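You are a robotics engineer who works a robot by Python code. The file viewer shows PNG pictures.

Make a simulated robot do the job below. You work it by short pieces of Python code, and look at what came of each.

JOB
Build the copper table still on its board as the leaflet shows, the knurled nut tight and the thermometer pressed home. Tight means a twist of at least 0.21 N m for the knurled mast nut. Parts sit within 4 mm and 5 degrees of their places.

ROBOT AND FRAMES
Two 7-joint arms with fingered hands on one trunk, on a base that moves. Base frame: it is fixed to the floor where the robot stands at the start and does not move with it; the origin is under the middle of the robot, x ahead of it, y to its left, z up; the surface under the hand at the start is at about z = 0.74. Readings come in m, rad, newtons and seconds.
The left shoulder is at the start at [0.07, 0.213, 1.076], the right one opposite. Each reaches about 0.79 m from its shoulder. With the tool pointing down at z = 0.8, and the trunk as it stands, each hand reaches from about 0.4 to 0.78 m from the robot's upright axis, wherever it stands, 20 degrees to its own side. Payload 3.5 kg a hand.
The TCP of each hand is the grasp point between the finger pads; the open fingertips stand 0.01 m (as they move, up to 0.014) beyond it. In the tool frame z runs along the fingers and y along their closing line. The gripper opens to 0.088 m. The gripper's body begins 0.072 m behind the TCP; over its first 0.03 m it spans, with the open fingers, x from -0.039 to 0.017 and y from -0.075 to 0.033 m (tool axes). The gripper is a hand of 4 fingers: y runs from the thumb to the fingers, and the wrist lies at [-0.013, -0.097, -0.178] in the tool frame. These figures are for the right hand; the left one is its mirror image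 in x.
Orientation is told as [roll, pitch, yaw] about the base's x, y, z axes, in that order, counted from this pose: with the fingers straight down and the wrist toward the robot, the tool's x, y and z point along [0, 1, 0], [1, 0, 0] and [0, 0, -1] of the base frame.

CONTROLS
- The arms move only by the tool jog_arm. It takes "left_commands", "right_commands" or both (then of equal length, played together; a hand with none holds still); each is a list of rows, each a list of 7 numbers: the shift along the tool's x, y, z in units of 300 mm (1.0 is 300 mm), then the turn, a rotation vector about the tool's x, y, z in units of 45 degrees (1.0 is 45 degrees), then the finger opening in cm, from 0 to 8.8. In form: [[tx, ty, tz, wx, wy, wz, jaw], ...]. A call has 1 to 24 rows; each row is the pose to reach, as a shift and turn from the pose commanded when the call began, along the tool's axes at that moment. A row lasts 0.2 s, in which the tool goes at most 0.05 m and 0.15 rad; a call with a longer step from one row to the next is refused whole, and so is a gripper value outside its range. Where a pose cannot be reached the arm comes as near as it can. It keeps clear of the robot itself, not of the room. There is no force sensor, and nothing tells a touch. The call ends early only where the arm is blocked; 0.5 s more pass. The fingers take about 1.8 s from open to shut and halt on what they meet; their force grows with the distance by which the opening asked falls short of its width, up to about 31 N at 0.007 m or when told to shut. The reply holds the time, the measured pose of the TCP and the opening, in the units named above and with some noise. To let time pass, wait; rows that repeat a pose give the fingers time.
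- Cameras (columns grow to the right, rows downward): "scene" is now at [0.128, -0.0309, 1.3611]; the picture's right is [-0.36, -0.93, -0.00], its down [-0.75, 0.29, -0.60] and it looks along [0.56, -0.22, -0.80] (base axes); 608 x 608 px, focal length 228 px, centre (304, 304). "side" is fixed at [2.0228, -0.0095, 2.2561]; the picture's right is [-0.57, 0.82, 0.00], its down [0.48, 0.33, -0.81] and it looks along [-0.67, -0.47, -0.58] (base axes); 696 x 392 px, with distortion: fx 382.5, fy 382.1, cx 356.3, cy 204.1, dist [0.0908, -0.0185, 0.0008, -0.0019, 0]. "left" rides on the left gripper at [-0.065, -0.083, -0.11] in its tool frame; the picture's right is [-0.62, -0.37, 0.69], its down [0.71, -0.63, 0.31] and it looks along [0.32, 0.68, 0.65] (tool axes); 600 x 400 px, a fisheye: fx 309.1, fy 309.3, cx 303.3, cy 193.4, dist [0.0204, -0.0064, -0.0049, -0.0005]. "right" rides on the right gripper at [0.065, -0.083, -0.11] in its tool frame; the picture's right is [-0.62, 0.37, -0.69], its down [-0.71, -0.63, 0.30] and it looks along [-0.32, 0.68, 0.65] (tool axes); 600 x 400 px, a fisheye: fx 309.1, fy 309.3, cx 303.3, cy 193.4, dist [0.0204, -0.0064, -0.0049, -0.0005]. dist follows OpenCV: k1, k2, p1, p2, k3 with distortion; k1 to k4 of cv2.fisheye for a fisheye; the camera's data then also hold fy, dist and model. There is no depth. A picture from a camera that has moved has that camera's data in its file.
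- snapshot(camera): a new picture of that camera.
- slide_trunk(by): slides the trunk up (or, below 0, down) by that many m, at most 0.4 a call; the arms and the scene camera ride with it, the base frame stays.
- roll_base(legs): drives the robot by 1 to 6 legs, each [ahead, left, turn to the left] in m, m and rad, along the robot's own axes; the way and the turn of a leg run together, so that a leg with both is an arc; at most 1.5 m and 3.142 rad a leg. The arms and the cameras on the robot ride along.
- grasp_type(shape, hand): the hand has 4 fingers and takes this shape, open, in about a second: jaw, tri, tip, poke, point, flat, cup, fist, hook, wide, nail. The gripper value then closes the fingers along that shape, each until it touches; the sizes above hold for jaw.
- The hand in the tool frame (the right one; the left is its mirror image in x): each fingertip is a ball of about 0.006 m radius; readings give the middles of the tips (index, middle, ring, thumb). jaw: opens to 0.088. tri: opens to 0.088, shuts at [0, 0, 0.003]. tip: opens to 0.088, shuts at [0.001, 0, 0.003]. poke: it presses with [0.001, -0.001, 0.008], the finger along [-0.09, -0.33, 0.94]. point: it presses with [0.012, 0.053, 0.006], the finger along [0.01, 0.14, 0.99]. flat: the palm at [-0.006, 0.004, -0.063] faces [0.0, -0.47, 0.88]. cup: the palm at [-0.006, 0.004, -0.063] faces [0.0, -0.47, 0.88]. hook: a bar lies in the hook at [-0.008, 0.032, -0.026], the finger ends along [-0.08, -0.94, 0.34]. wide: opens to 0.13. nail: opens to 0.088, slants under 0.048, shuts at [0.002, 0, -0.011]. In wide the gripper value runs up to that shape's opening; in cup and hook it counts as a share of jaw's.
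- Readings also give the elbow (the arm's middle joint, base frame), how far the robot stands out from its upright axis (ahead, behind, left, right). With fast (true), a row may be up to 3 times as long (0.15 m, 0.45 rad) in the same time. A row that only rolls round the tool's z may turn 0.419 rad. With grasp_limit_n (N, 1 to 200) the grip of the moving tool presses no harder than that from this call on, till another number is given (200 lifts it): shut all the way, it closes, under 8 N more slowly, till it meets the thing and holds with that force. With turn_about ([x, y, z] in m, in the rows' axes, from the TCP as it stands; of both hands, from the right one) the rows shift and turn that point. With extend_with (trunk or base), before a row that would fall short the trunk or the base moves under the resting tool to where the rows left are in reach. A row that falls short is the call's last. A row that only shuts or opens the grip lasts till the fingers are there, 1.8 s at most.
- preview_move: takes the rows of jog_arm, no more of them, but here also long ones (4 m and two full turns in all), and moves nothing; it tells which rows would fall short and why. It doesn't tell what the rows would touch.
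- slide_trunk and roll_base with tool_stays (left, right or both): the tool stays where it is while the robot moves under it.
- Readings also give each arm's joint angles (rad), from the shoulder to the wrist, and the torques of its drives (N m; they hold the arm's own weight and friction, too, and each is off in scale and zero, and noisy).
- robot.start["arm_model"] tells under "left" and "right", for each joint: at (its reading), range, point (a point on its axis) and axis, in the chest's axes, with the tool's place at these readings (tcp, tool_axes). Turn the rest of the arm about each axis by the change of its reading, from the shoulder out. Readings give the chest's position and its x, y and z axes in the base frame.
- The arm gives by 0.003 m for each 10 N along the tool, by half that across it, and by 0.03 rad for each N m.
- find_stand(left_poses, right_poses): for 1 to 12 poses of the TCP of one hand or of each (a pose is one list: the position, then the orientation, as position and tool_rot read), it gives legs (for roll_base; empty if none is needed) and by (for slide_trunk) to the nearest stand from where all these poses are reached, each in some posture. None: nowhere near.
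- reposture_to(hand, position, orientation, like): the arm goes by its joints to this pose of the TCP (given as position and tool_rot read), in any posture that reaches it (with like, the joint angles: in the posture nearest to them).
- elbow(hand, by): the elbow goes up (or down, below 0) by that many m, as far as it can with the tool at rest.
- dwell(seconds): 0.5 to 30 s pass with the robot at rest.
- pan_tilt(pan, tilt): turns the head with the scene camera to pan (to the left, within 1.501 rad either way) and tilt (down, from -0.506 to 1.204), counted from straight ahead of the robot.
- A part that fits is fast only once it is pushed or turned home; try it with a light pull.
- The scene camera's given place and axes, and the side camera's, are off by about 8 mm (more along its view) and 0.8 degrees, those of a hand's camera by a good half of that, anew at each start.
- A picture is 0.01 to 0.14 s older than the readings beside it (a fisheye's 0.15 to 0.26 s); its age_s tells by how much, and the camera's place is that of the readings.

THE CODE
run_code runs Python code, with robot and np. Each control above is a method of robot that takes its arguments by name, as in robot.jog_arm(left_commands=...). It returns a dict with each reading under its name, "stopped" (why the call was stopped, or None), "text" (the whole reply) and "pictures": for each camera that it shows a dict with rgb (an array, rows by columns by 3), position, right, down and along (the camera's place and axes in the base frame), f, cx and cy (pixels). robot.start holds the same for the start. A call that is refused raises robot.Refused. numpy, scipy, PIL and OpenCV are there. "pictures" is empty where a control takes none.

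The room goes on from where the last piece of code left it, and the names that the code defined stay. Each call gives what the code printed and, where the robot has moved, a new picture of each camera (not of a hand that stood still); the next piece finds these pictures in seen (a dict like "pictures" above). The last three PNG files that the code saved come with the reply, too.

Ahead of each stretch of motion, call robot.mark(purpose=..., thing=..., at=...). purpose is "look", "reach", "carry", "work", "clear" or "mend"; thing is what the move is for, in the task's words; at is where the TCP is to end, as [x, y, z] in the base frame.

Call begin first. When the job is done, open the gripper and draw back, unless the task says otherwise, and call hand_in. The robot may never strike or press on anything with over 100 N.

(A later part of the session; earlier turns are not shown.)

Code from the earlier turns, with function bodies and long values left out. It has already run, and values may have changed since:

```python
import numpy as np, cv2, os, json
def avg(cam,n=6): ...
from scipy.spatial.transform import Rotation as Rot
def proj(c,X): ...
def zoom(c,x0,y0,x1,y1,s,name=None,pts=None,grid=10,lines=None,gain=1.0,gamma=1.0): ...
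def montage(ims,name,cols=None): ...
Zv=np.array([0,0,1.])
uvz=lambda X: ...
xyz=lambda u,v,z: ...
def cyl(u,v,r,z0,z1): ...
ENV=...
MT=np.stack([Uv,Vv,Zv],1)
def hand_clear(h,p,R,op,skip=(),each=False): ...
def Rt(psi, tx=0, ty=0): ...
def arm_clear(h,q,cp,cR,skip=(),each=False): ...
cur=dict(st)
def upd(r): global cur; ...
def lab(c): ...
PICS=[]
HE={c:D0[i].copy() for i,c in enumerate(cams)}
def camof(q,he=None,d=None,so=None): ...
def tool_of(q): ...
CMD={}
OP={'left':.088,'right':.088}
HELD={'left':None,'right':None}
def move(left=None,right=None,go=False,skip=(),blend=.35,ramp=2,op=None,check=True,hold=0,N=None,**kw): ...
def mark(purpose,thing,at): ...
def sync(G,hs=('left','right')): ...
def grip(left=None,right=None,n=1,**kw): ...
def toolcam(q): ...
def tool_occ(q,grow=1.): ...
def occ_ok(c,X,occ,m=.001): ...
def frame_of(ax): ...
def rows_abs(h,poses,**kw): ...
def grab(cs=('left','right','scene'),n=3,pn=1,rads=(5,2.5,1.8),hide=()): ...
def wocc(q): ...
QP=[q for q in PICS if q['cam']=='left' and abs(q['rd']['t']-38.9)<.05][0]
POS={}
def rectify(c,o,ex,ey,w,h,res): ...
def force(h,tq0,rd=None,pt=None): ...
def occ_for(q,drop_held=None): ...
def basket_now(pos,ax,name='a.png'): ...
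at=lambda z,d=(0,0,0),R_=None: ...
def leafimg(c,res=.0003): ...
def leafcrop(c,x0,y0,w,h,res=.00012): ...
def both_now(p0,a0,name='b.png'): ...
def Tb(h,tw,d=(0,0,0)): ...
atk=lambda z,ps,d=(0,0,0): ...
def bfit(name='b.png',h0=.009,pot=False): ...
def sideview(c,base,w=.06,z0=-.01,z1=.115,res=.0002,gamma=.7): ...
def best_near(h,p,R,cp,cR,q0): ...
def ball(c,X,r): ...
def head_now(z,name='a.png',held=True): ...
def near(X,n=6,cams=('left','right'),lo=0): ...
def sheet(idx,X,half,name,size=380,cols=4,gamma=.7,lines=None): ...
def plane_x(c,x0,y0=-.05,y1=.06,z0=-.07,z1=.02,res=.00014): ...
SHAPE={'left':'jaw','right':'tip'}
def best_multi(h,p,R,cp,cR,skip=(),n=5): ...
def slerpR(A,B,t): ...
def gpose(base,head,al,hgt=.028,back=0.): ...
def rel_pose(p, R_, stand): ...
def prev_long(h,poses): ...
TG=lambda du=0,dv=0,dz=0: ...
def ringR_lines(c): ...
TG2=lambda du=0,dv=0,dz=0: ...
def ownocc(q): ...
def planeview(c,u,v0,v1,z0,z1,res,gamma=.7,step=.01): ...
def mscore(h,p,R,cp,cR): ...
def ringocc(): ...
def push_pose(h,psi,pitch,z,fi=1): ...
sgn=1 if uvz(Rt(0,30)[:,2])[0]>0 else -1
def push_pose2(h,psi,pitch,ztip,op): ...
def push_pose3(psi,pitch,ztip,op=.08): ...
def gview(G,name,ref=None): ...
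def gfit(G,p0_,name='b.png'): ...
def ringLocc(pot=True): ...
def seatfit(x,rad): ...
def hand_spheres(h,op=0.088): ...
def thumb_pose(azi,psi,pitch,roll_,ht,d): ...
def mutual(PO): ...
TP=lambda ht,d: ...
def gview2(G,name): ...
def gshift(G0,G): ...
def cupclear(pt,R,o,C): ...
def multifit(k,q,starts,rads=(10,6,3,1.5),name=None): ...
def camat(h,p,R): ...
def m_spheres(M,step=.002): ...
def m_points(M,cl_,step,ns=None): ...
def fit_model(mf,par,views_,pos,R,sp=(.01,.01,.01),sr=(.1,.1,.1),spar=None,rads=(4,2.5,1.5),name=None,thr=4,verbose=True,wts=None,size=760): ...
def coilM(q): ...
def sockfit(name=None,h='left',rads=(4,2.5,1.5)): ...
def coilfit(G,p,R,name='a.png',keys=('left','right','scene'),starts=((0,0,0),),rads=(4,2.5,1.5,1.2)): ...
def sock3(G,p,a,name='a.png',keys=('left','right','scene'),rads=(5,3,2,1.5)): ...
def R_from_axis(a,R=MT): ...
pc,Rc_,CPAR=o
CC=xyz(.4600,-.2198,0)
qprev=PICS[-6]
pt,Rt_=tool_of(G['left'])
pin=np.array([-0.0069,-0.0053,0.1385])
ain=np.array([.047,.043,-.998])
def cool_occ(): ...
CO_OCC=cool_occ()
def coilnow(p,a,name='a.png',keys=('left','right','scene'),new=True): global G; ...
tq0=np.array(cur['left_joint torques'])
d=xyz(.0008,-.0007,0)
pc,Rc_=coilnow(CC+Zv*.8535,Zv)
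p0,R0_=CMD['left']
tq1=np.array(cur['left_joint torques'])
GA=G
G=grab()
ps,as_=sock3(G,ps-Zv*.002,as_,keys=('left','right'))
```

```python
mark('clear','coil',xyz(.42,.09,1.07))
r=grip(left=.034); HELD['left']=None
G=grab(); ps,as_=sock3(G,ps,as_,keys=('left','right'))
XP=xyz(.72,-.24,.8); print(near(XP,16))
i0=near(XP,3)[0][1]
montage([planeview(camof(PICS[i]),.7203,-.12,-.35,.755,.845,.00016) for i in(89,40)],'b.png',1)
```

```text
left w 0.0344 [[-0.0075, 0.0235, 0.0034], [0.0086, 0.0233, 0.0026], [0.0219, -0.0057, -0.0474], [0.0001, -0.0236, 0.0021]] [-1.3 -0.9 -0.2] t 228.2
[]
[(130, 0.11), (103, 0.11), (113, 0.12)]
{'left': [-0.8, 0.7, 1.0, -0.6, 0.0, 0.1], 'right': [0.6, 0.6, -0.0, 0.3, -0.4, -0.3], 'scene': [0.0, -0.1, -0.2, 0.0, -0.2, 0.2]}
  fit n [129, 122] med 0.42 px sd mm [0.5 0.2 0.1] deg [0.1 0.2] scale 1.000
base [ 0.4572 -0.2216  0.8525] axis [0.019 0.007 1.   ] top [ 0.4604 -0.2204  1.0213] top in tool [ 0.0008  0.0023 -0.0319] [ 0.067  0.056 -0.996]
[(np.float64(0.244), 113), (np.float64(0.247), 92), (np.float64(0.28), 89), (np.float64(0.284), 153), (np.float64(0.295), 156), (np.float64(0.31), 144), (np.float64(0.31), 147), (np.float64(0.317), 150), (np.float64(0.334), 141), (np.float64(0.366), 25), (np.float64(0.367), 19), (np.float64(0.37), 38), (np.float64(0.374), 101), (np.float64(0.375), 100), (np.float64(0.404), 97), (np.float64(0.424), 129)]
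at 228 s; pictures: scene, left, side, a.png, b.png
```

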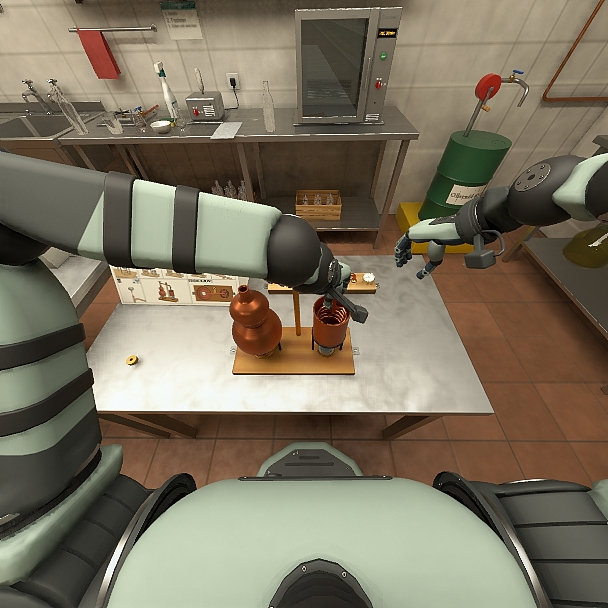

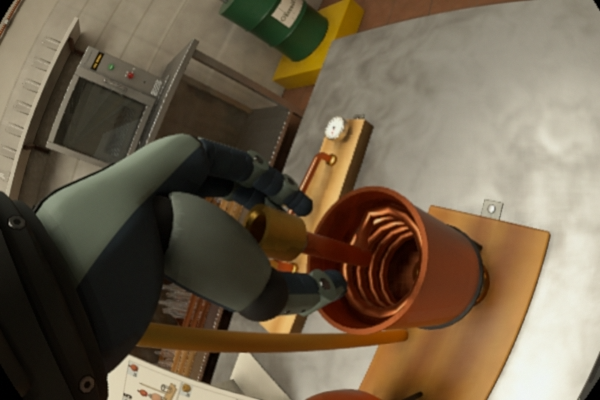

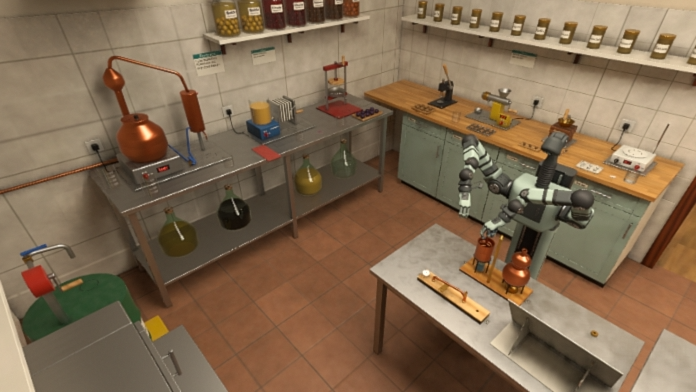

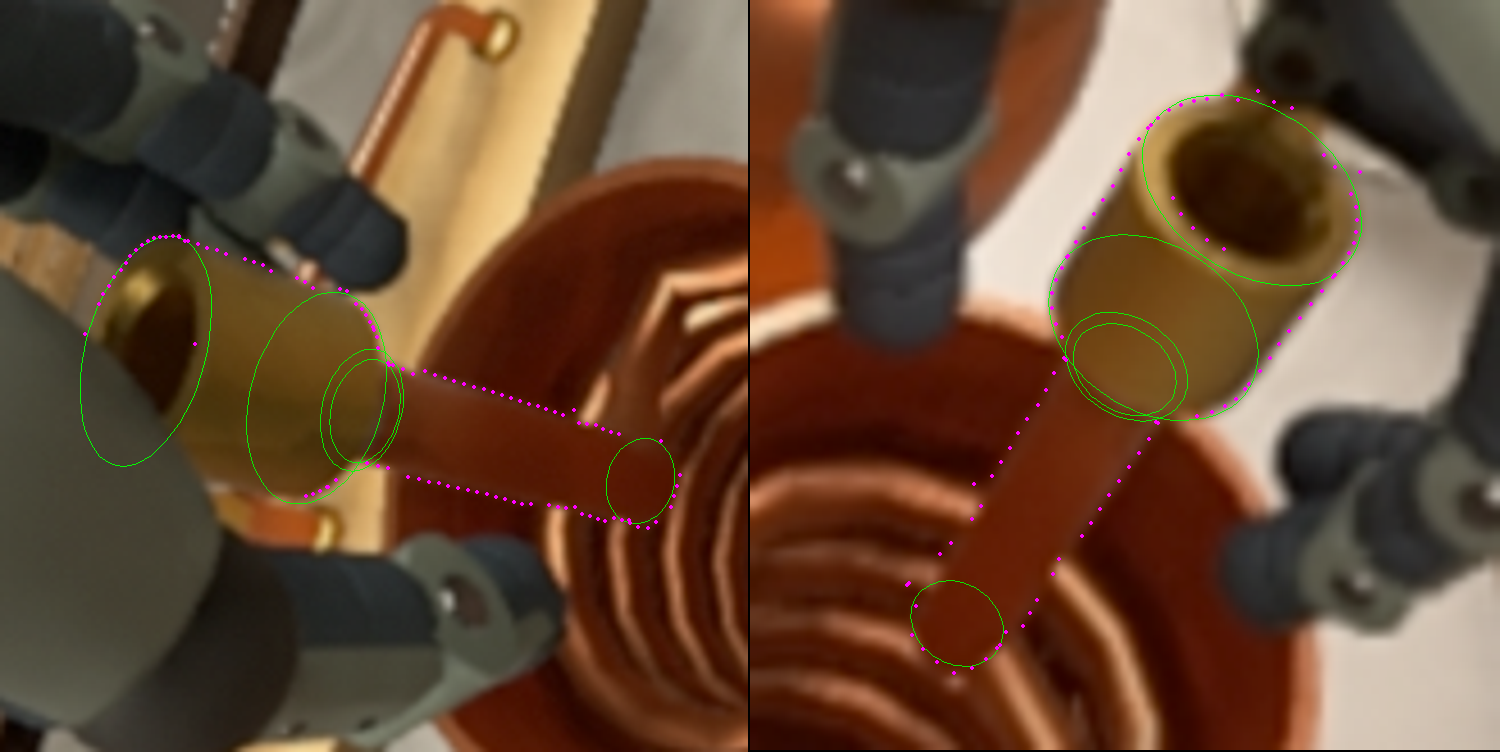

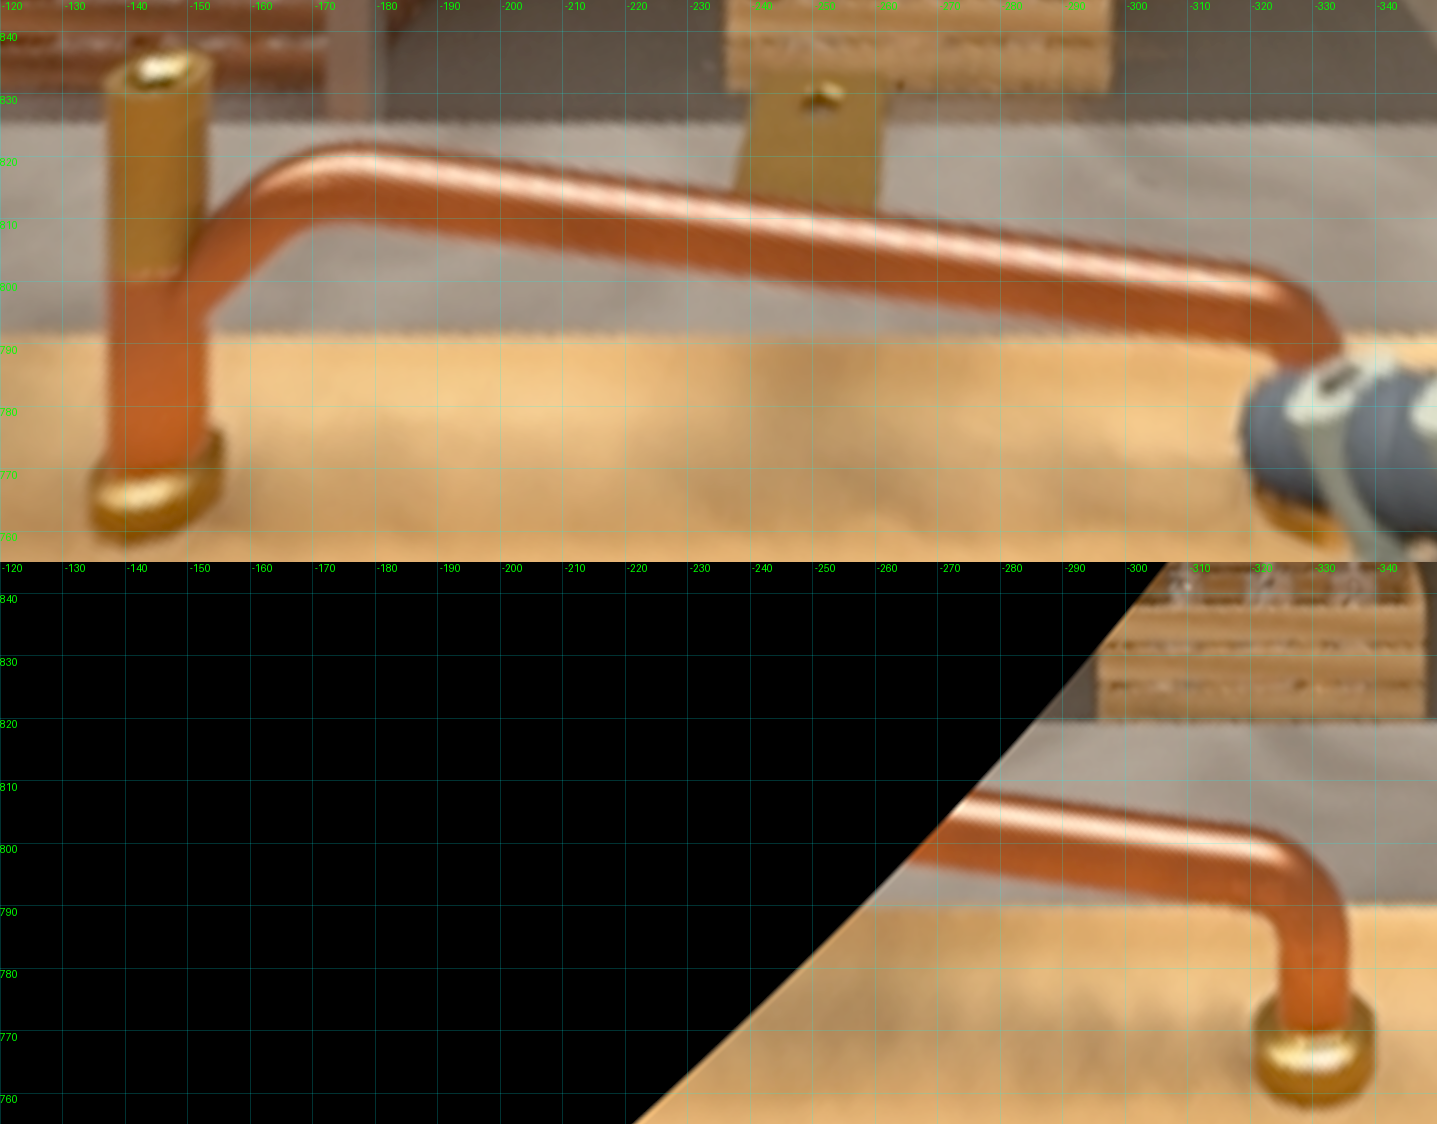

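```python
SOCK=xyz(.4604,-.2203,1.0213)
ENV['coil']=[cyl(.4604,-.2203,.0055,.94,1.0),cyl(.4604,-.2203,.011,.998,1.0213)]
def pipeM(q):
    L,rw,zw,za,zb,rr,zt,yt,xh,rh,wt,xt,rc1,rc2,sp1,sp2,rs1,rs2=q
    A=np.array([0,-.036,za]);B=np.array([0,-.170,zb])
    M=[('tube',[(0,0,.009),(0,0,zw)],rw,1),('circ',(0,0,zw),rw),('tube',[A,B],rr),('tube',[(0,-L,.009),(0,-L,.02)],rr,1),
       ('circ',(0,0,.002),rc1),('circ',(0,-L,.002),rc2),('circ',(xh,yt,zt),rh),
       ('seg',(.008,yt+wt,zt),(xt,yt+wt,zt)),('seg',(.008,yt-wt,zt),(xt,yt-wt,zt)),('seg',(xt,yt-wt,zt),(xt,yt+wt,zt)),
       ('occ',[np.r_[p_,.0055] for p_ in np.r_[np.linspace((0,-.004,.031),(0,-.02,.048),8),np.linspace((0,-.02,.048),A,6),np.linspace(B,(0,-L+.003,.027),5),np.linspace((0,-L+.003,.027),(0,-L,.02),4)]]+[(0,0,.004,.008),(0,-L,.004,.007)])]
    if sp1>0: M+=[('tube',[(0,0,-sp1),(0,0,-.001)],rs1,1),('tube',[(0,-L,-sp2),(0,-L,-.001)],rs2,1)]
    return M
PPAR=[.185,.008,.0685,.0513,.0318,.0055,.043,-.102,.048,.005,.012,.060,.0105,.0095,0,0,.006,.005]
P0=xyz(.7203,-.145,.7645)
idx=[153,141,89,92,113,40,25,147]; print([PICS[i]['cam'] for i in idx])
Vp=[(camof(PICS[i]),PICS[i]['occ']) for i in idx]
pp,Rp,PPAR=fit_model(pipeM,PPAR,Vp,P0,MT,sp=(.002,.002,.001),sr=(.002,.002,.01),spar=[.001,.0005,.001,.002,.002,.0003,.002,.002,.002,.001,.001,.002,.001,.001,0,0,0,0],rads=(3,2,1.5,1.2),name='a.png')
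print(np.round(uvz(pp),4),np.round(MT.T@Rp,4)); print(np.round(PPAR,4))
```

```text
['left', 'left', 'right', 'right', 'right', 'right', 'right', 'left']
  fit n [376, 335, 344, 430, 189, 62, 219, 369] good 1794 med 0.25 px sd mm [0.1 0.  0.1] deg [0.  0.1 0. ]
[ 0.7202 -0.1451  0.7636] [[ 1.0e+00 -2.7e-03 -4.0e-04]
 [ 2.7e-03  1.0e+00 -1.8e-03]
 [ 4.0e-04  1.8e-03  1.0e+00]]
[ 0.1853  0.0073  0.0696  0.0509  0.0329  0.0053  0.0415 -0.1021  0.0531
  0.0035  0.0129  0.0604  0.0101  0.0102  0.      0.      0.006   0.005 ]
at 228 s; pictures: a.png
```

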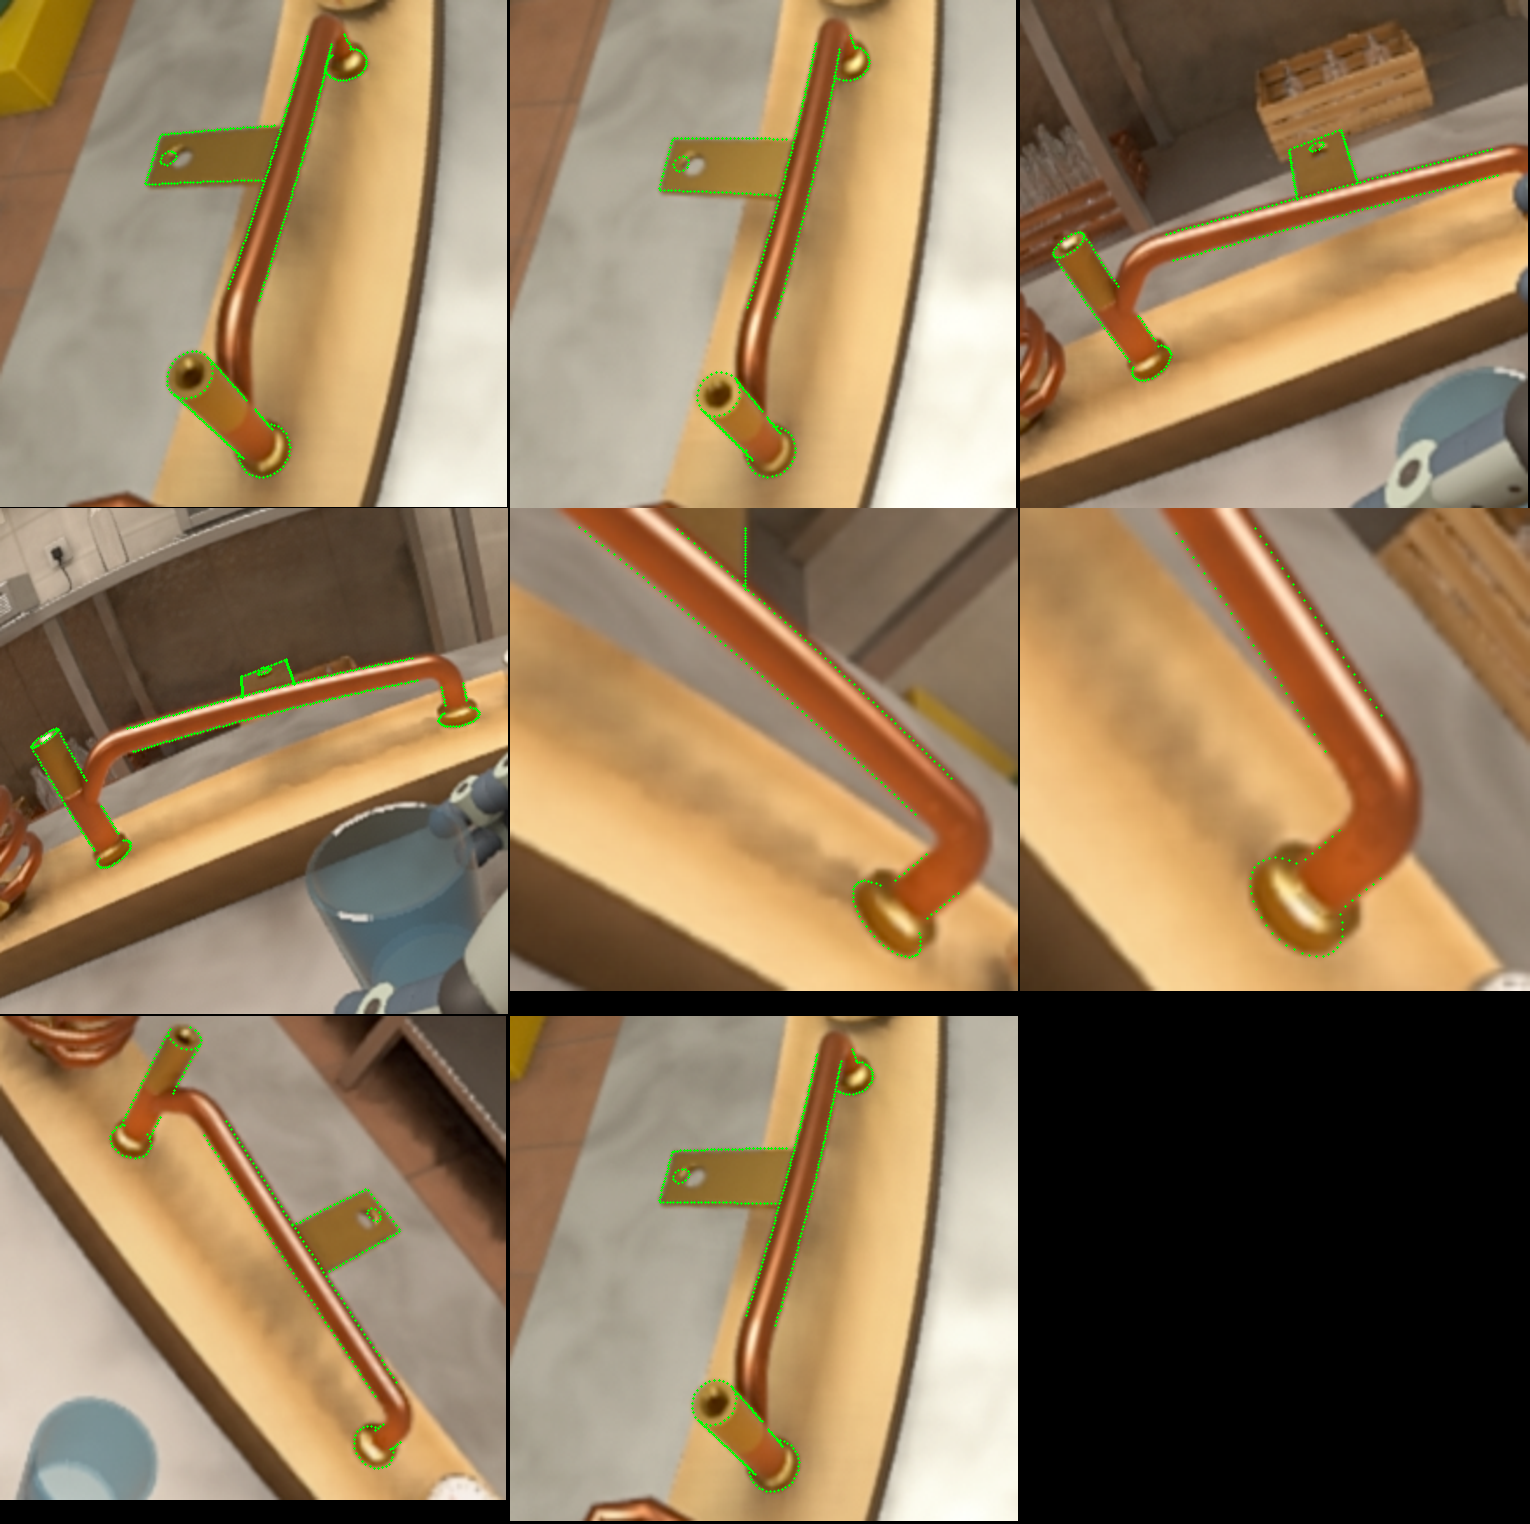

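```python
P0=pp.copy(); RP0=Rp.copy(); PPAR[8]=.048; PPAR[9]=.005
_pm=pipeM
def pipeM(q): return [e_ for e_ in _pm(q) if not(e_[0]=='circ' and e_[1][0]>.04)]
montage([rectify(camof(PICS[i]),P0+xyz(.066,-.102+.018,.0425),xyz(0,-1,0),xyz(-1,0,0),.036,.036,.00008) for i in(153,141,25)],'a.png',3)
slope=np.degrees(np.arctan((PPAR[3]-PPAR[4])/.134)); RG=Rt(0,0,slope); print(slope,np.round(MT.T@RG,3))
if (MT.T@RG)[2,0]<0: RG=Rt(0,0,-slope); print(np.round(MT.T@RG,3))
yg=-.070; gloc=np.array([0,yg,PPAR[3]+(yg+.036)*(PPAR[3]-PPAR[4])/.134]); gp=P0+RP0@gloc-RG@np.array([0,0,.0024]); print(uvz(gp))
SPOUT_=xyz(.4600,-.0343,1.0215); STUD=xyz(.508,-.1364,1.0765); pl=gp+SPOUT_-P0
SHAPE['right']='tri'; S=hand_spheres('right',.006); SHAPE['right']='wide'; RO=np.c_[pl+Zv*.025+S[:,:3]@RG.T,S[:,3]]
T=np.array([SPOUT_,STUD,SOCK,STUD+Zv*.012,SPOUT_+Zv*.07])
for P_,psi,pt_ in[((.58,.03,1.05),-100,10),((.57,.03,1.05),-95,15),((.56,.04,1.07),-90,10),((.55,.05,1.06),-105,5),((.55,.03,1.09),-90,0),((.54,.05,1.07),-80,15),((.50,.07,1.07),-70,10)]:
    R=Rt(psi,pt_*sgn); c=camat('left',xyz(*P_),R); S=hand_spheres('left',.034); LO=np.c_[xyz(*P_)+S[:,:3]@R.T,S[:,3]]
    print(P_,psi,pt_,np.round(uvz(c['position']),3),np.round(proj(c,T)).astype(int).tolist(),occ_ok(c,T,LO,.004).astype(int),occ_ok(c,T,RO,.004).astype(int),prev_long('left',[(CMD['left'][0]+Zv*.07,CMD['left'][1]),(xyz(.44,-.06,1.12),Rt(-55)),(xyz(*P_),R)])[:60])
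```

```text
7.66264086346261 [[-0.     1.    -0.   ]
 [ 0.991  0.     0.133]
 [ 0.133  0.    -0.991]]
[ 0.72037933 -0.21552809  0.81218844]
(0.58, 0.03, 1.05) -100 10 [0.536 0.142 1.142] [[401, 69], [263, 65], [304, 56], [252, 58], [332, -1]] [1 1 1 1 0] [1 1 1 1 0] every row is in reach
(0.57, 0.03, 1.05) -95 15 [0.517 0.145 1.132] [[414, 83], [280, 71], [327, 61], [269, 63], [340, 10]] [1 1 1 1 1] [1 1 1 1 1] every row is in reach
(0.56, 0.04, 1.07) -90 10 [0.497 0.142 1.162] [[418, 97], [286, 69], [331, 52], [276, 62], [353, 30]] [1 1 1 1 1] [1 1 1 1 1] every row is in reach
(0.55, 0.05, 1.06) -105 5 [0.514 0.157 1.16 ] [[351, 103], [225, 101], [264, 82], [214, 95], [283, 48]] [1 1 1 1 1] [1 1 1 1 1] every row is in reach
(0.55, 0.03, 1.09) -90 0 [0.487 0.115 1.198] [[414, 113], [274, 75], [312, 46], [264, 68], [361, 54]] [1 1 1 1 1] [1 1 0 1 1] every row is in reach
(0.54, 0.05, 1.07) -80 15 [0.459 0.147 1.152] [[424, 114], [307, 69], [361, 49], [297, 61], [356, 45]] [1 1 1 1 1] [1 1 1 1 1] every row is in reach
(0.5, 0.07, 1.07) -70 10 [0.406 0.145 1.162] [[387, 120], [289, 56], [350, 29], [280, 49], [320, 60]] [1 1 1 1 1] [1 1 1 1 1] every row is in reach
at 228 s; pictures: scene, side, a.png
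```

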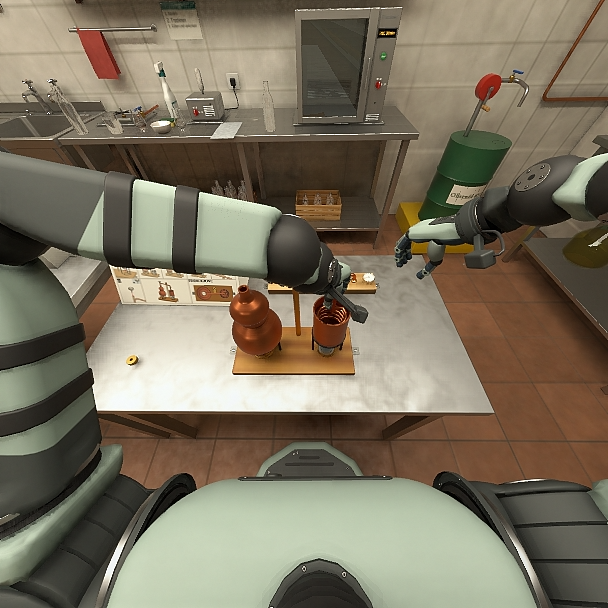

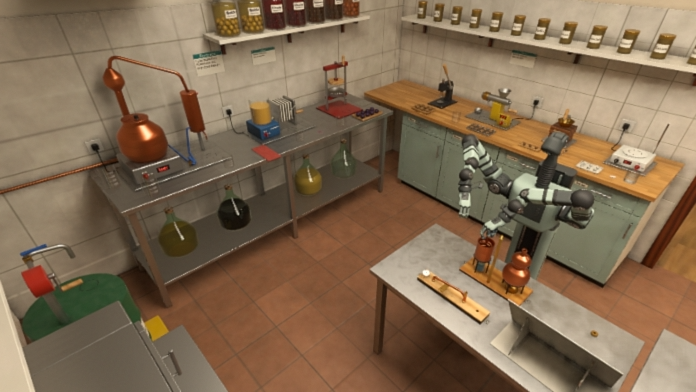

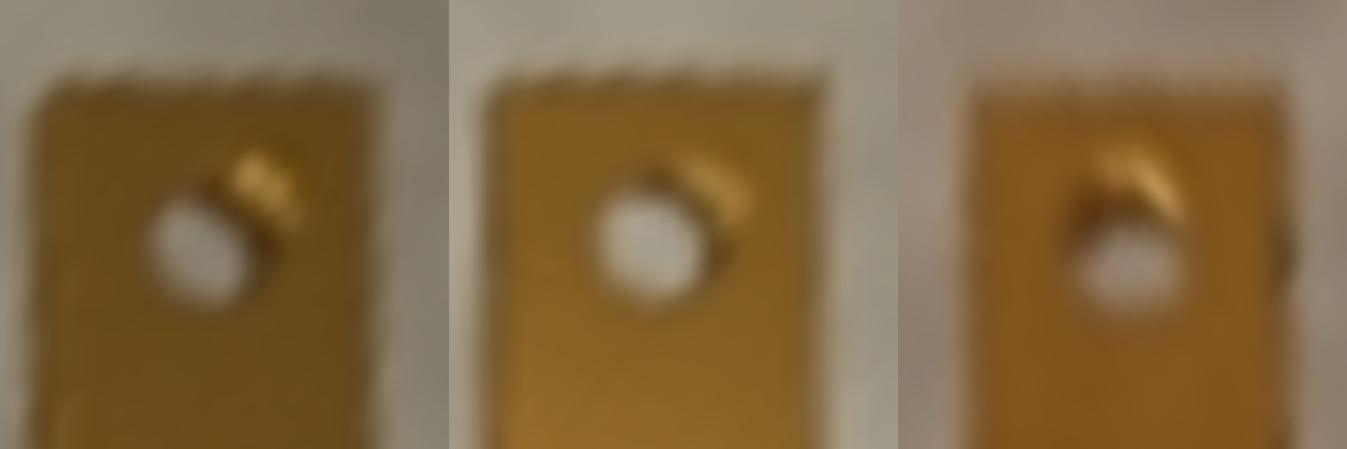

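```python
sync(G,('left','right')); p0,R0_=CMD['left']
PLW=xyz(.56,.05,1.06); RLW=Rt(-95,10*sgn)
ENV['pipe']=[cyl(.7202,-.1451,.0075,.765,.8335),('cap',np.array([.7203,-.17,.816]),np.array([.7206,-.322,.796]),.0055),('box',np.array([.72,-.2602,.802]),np.array([.781,-.234,.807]))]
WL=[(p0+Zv*.05,R0_,.034,.5),(xyz(.475,-.18,1.115),Rt(-45),.034),(xyz(.53,-.05,1.115),Rt(-75,5*sgn),.034),(PLW,RLW,.034)]
WR=[(xyz(.62,-.31,.98),Rt(15),.04),(gp+Zv*.04,RG,.05,.8)]
PO=move(left=WL,right=WR,blend=.25); print(mutual(PO))
print([(round(float(x[0]),3),x[1]) for x in [hand_clear('left',p,R,o) for p,R,o in PO['left']]])
print(prev_long('right',[(w[0],w[1]) for w in WR]+[(gp,RG),(gp+Zv*.04,RG),(xyz(.62,-.16,1.11),RG),(np.r_[pl[:2],1.115],RG),(pl,RG)]))
```

```text
sync left [ 0.1 -0.  -0.6] [-1. -0. -0.]
sync right [-0.1 -0.3 -0.1] [ 0. -0.  0.]
left 13 rows; hand (0.005, 'coil', 0) arm (0.127, 'mast', 0) held (9.0,) ikerr 0.0000 margin 0.45 [ 2.31  0.59  0.73  1.09  0.56 -1.44 -2.04]
right 13 rows; hand (0.033, 'pipe', 12) arm (0.064, 'coil', 12) held (9.0,) ikerr 0.0000 margin 0.07 [ 1.84  0.03  0.82  0.9   0.65 -0.16 -0.39]
preview: every row is in reach
[0.094 0.091 0.086 0.071 0.055 0.064 0.087 0.112 0.137 0.157 0.175 0.187
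 0.191]
[(0.005, 'coil'), (0.006, 'coil'), (0.007, 'coil'), (0.033, 'coil'), (0.055, 'mast'), (0.04, 'mast'), (0.031, 'mast'), (0.037, 'mast'), (0.063, 'mast'), (0.093, 'mast'), (0.092, 'head'), (0.097, 'head'), (0.098, 'head')]
right hand would fall short: row 6, 7 (row 6: the arm would meet the other arm; short by 0.019 m and 0.0 rad; the last pose is in reach with the trunk moved by -0.1 m; with extend_with the robot looks for a place from which the rows are in reach)
at 228 s; pictures: scene, side
```

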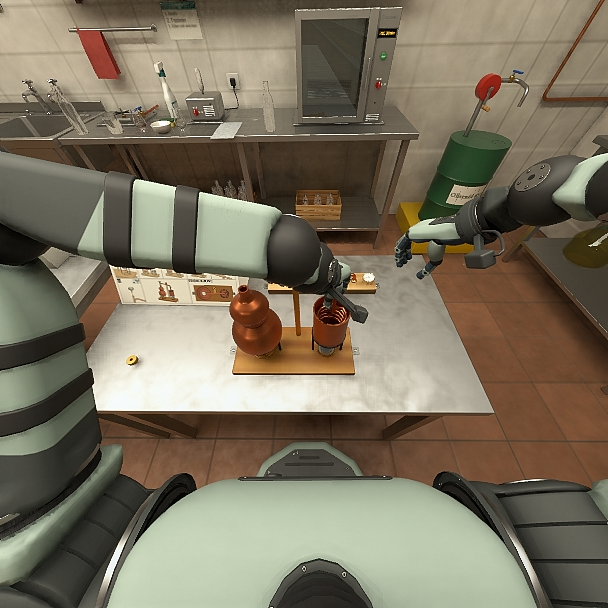

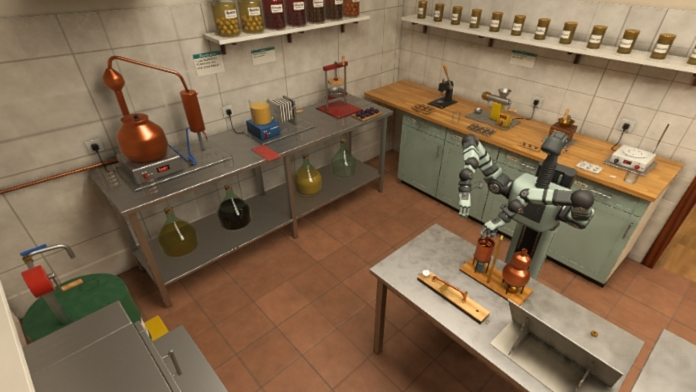

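```python
mark('reach','pipe',gp)
r=move(left=WL,right=WR,blend=.25,go=True)
upd(robot.grasp_type(shape='tri',hand='right')); SHAPE['right']='tri'; OP['right']=.088; print(cur['right_gripper_width'],cur['right_fingertips'],cur['right_joint angles'])
G=grab(); sync(G); cp=np.array(cur['chest position']); cR=np.array(cur['chest axes']).T; print(arm_clear('right',np.array(cur['right_joint angles']),cp,cR))
pr,Rr_,_=fit_model(pipeM,PPAR,[(camof(G['right']),wocc(G['right']))],P0,RP0,sp=(.004,.004,.004),sr=(.01,.01,.01),rads=(3,2,1.5),name='a.png'); print(np.round(uvz(pr-P0)*1000,1),np.round(Rot.from_matrix(RP0.T@Rr_).as_rotvec()*1000), 'grasp pt',np.round(uvz(pr+Rr_@gloc-P0-RP0@gloc)*1000,1))
```

```text
left 13 rows; hand (0.005, 'coil', 0) arm (0.127, 'mast', 0) held (9.0,) ikerr 0.0000 margin 0.45 [ 2.31  0.59  0.73  1.09  0.56 -1.44 -2.04]
right 13 rows; hand (0.033, 'pipe', 12) arm (0.064, 'coil', 12) held (9.0,) ikerr 0.0000 margin 0.07 [ 1.84  0.03  0.82  0.9   0.65 -0.16 -0.39]
left at [0.56 0.05 1.06] read-cmd mm [-0.8 -1.4  2.5] mrad [-4.  3. -1.] w 0.0344 t 232.0
right at [ 0.7204 -0.2155  0.8522] read-cmd mm [-0.3  2.4  2.3] mrad [-7.  1.  6.] w 0.0484 t 232.0
NOTE ["left joints allow a turn about the tool's z of: [0.698, -3.316]", "right joints allow a turn about the tool's z of: [0.524, -1.047]"]
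0.0826 [[0.0069, 0.0484, 0.0035], [-0.0063, 0.0498, 0.0033], [-0.0206, -0.006, -0.0426], [-0.0001, -0.0504, 0.0014]] [1.902, 0.0, 0.693, 0.967, 0.564, -0.192, -0.279]
[(156, 0.1), (73, 0.09), (149, 0.12)]
{'left': [-0.6, 0.6, -0.1, -0.1, 1.1, 0.1], 'right': [-0.5, -0.6, -0.4, 0.8, -1.0, -1.2], 'scene': [-0.1, -0.2, -0.1, -0.3, -0.1, 0.3]}
sync left [ 0.9 -0.4  1.6] [-2.  3.  0.]
sync right [-1.1  3.3  1.2] [-6.  1.  7.]
(np.float64(0.0628544146825766), 'coil')
  fit n [371] good 244 med 0.18 px sd mm [0.1 0.1 0.3] deg [0.1 0.1 0.1]
[-0.2  0.2  0.5] [-2. -2. -4.] grasp pt [-0.6  0.3  0.6]
at 233 s; pictures: scene, right, left, side, a.png
```

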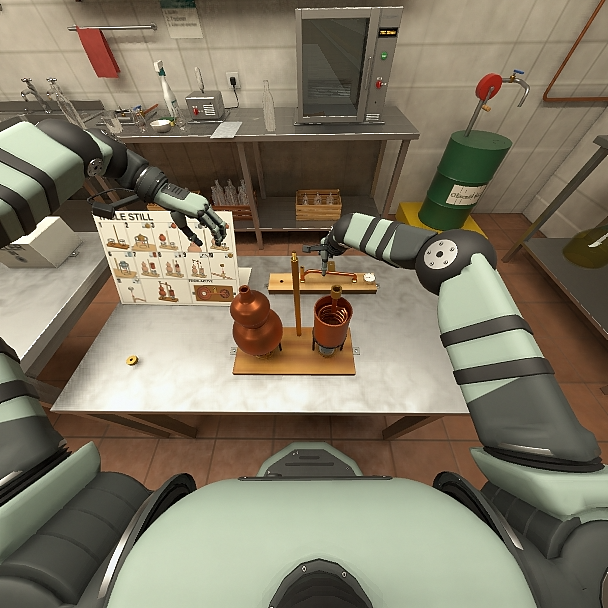

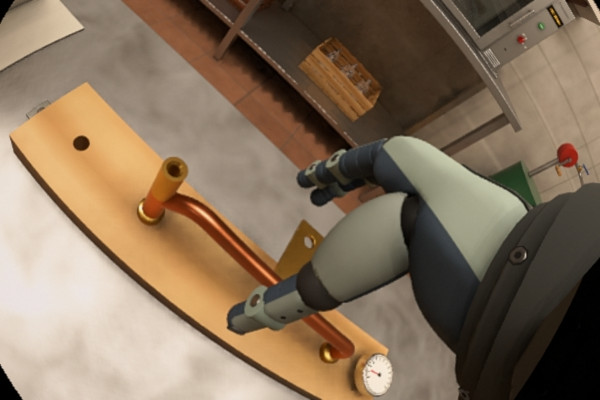

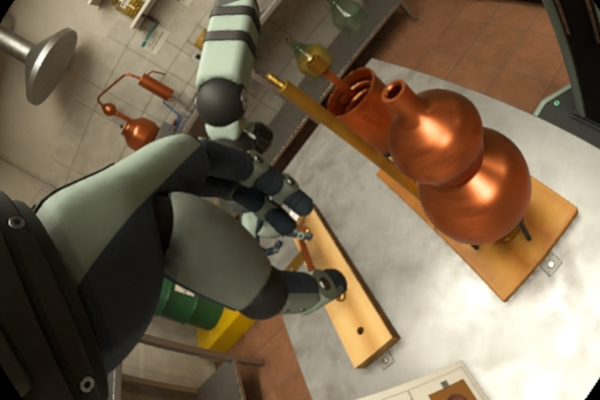

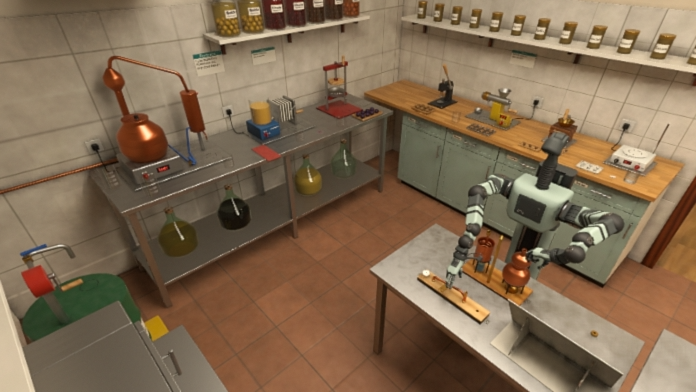

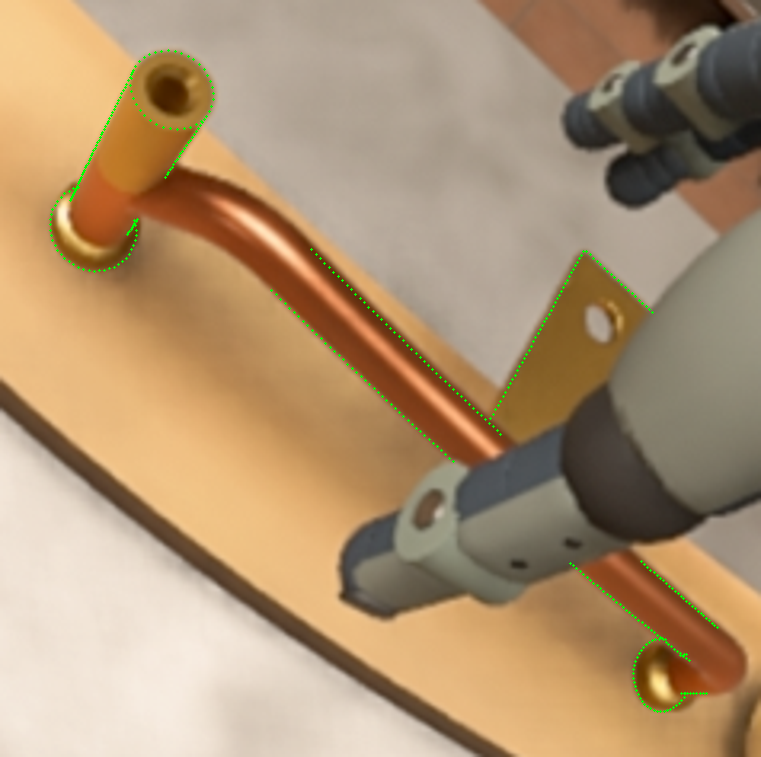

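```python
gp=gp+xyz(-.0004,.0002,.0004)
r=move(right=[(gp+Zv*.016,RG,.04,.6),(gp,RG,.024,.3)],go=True,skip=('pipe',),hold=2)
def pipein(name='a.png',rads=(3,2,1.5),new=True,sr=(.05,.05,.05)):
    global PIN,QP
    if new: QP={'cam':'right','raw':avg('right',3),'rd':dict(cur)}; lab(QP['raw'])
    p,R,_=fit_model(pipeM,PPAR,[(toolcam(QP),tool_occ(QP))],*PIN,sp=(.005,.005,.005),sr=sr,rads=rads,name=name); PIN=(p,R)
    print('tube at pinch, tool mm',np.round((p+R@gloc)*1000,1),'turn from nominal (about u,v,z) deg',np.round(np.degrees(Rot.from_matrix((RG.T@RP0).T@R).as_rotvec()),2),cur['right_fingertips'],cur['right_gripper_width'])
p0,R0_=CMD['right']; PIN=(R0_.T@(P0-p0),R0_.T@RP0); pipein(rads=(6,4,2,1.5))
```

```text
right 10 rows; hand (0.037, 'rack', 7) arm (0.044, 'coil', 7) held (9.0,) ikerr 0.0000 margin 0.40 [ 1.8  -0.01  0.68  0.91  0.52 -0.15 -0.29]
right at [ 0.72   -0.2153  0.8126] read-cmd mm [-0.8 -1.  -2. ] mrad [ 2.  4. -4.] w 0.0244 t 235.4
NOTE ["right joints allow a turn about the tool's z of: [0.524, -1.047]"]
  fit n [374] good 280 med 0.17 px sd mm [0.  0.1 0.2] deg [0.1 0.1 0. ]
tube at pinch, tool mm [-0.3  0.7  1.1] turn from nominal (about u,v,z) deg [-0.12 -0.4  -0.16] [[0.0075, 0.0179, 0.003], [-0.0072, 0.0183, 0.003], [-0.0207, -0.0056, -0.047], [-0.0002, -0.0194, 0.0016]] 0.0244
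at 235 s; pictures: scene, right, side, a.png
```

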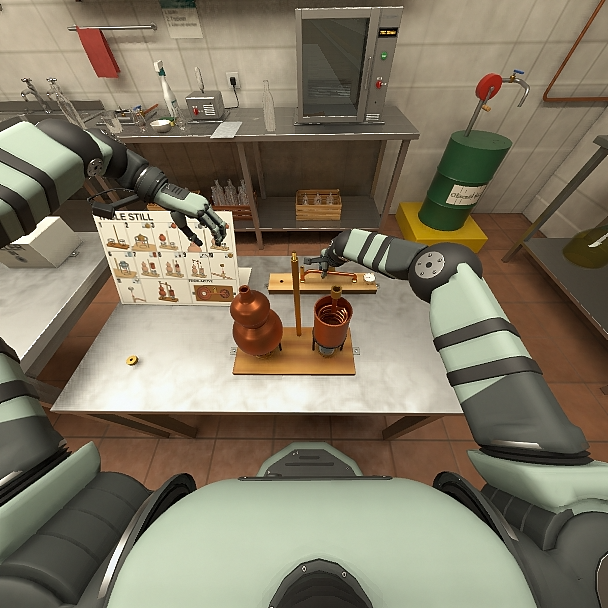

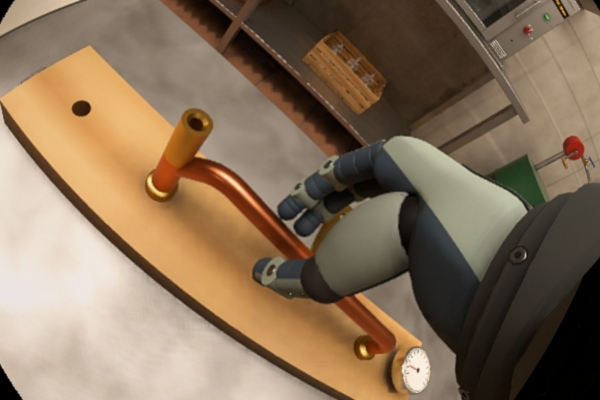

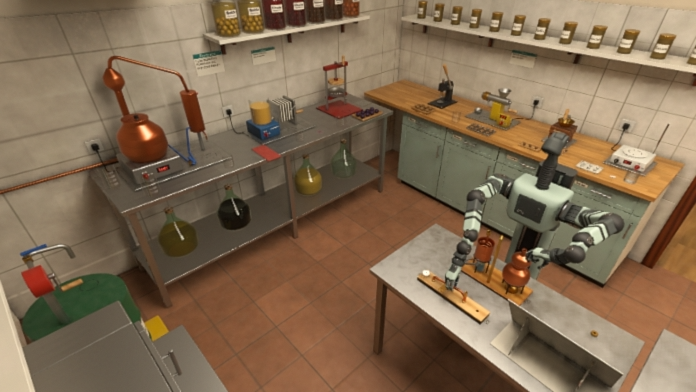

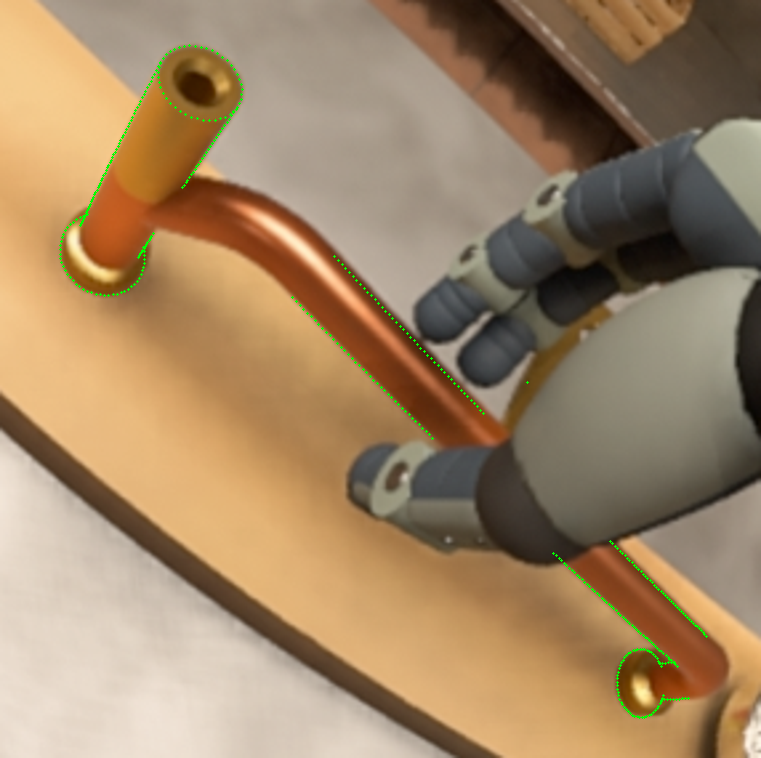

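```python
c=toolcam(QP); Tt=np.array(cur['right_fingertips'])
def ballout(c,X,r=.006):
    d=X-c['position']; F=frame_of(d); a=np.linspace(0,6.29,40); return proj(c,X+r*(np.outer(np.cos(a),F[:,0])+np.outer(np.sin(a),F[:,1])))
zoom(c,240,185,340,305,9,lines=[ballout(c,X) for X in Tt[[0,1,3]]],grid=10,gamma=.8).save('a.png'); print(HE['right'])
```

```text
[ 0.00500144  0.00231323 -0.00700303 -0.00463887 -0.00421235  0.00372868]
at 235 s; pictures: a.png
```

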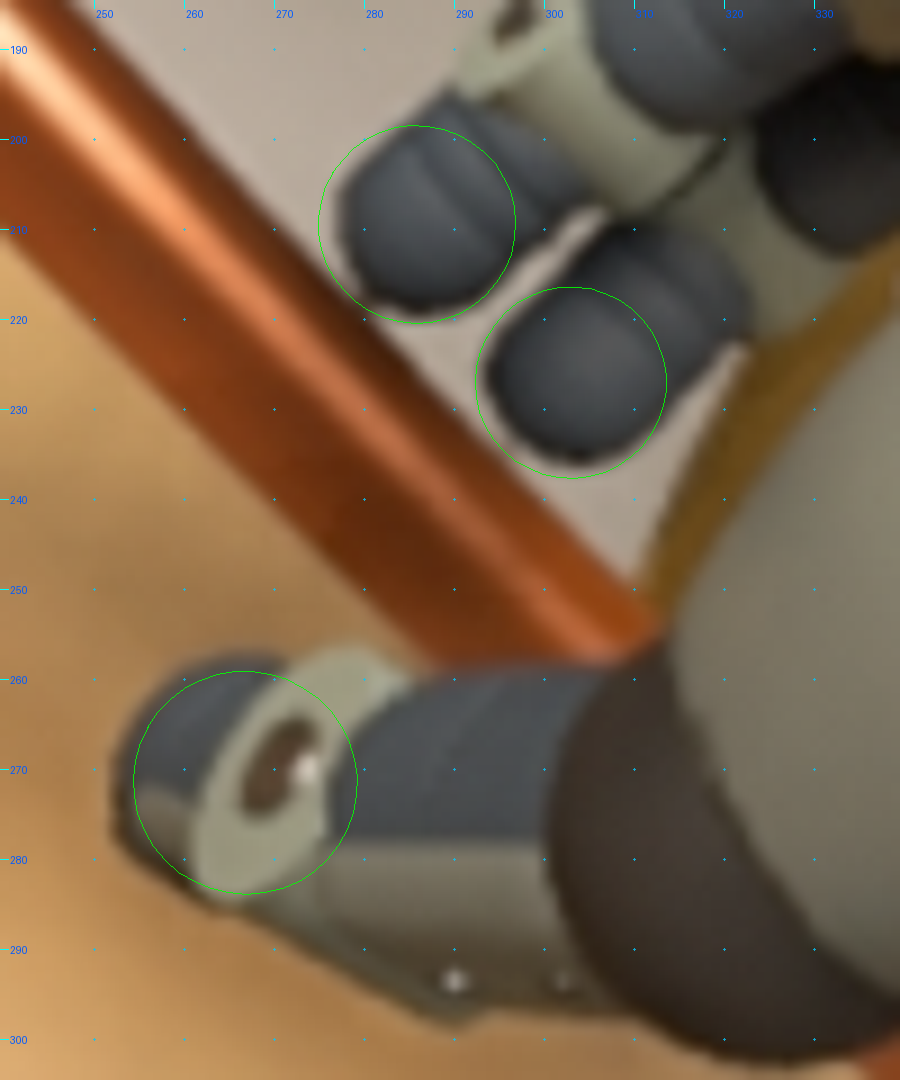

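```python
p0,R0_=CMD['right']; p1=p0+R0_@np.array([0,.0006,-.0013])
r=rows_abs('right',[(p1,R0_,.016),(p1,R0_,.016),(p1,R0_,.016)])
PIN=(PIN[0]-np.array([0,.0006,-.0013]),PIN[1]); pipein()
```

```text
right at [ 0.7206 -0.2155  0.8139] read-cmd [-0.5 -1.3 -2.8] [ 0.  4. -4.] w 0.0158 tq [19.14, 0.34, 3.12, -4.36, -0.59, 0.47, 0.09] t 236.4
  fit n [278] good 171 med 0.30 px sd mm [0.1 0.2 0.3] deg [0.1 0.2 0.1]
tube at pinch, tool mm [-0.9 -0.8  1.8] turn from nominal (about u,v,z) deg [ 0.14 -1.76 -0.02] [[0.0071, 0.0106, 0.0026], [-0.0067, 0.0122, 0.0015], [-0.0206, -0.0066, -0.0491], [0.0009, -0.0077, 0.0013]] 0.0158
at 236 s; pictures: scene, right, side, a.png
```

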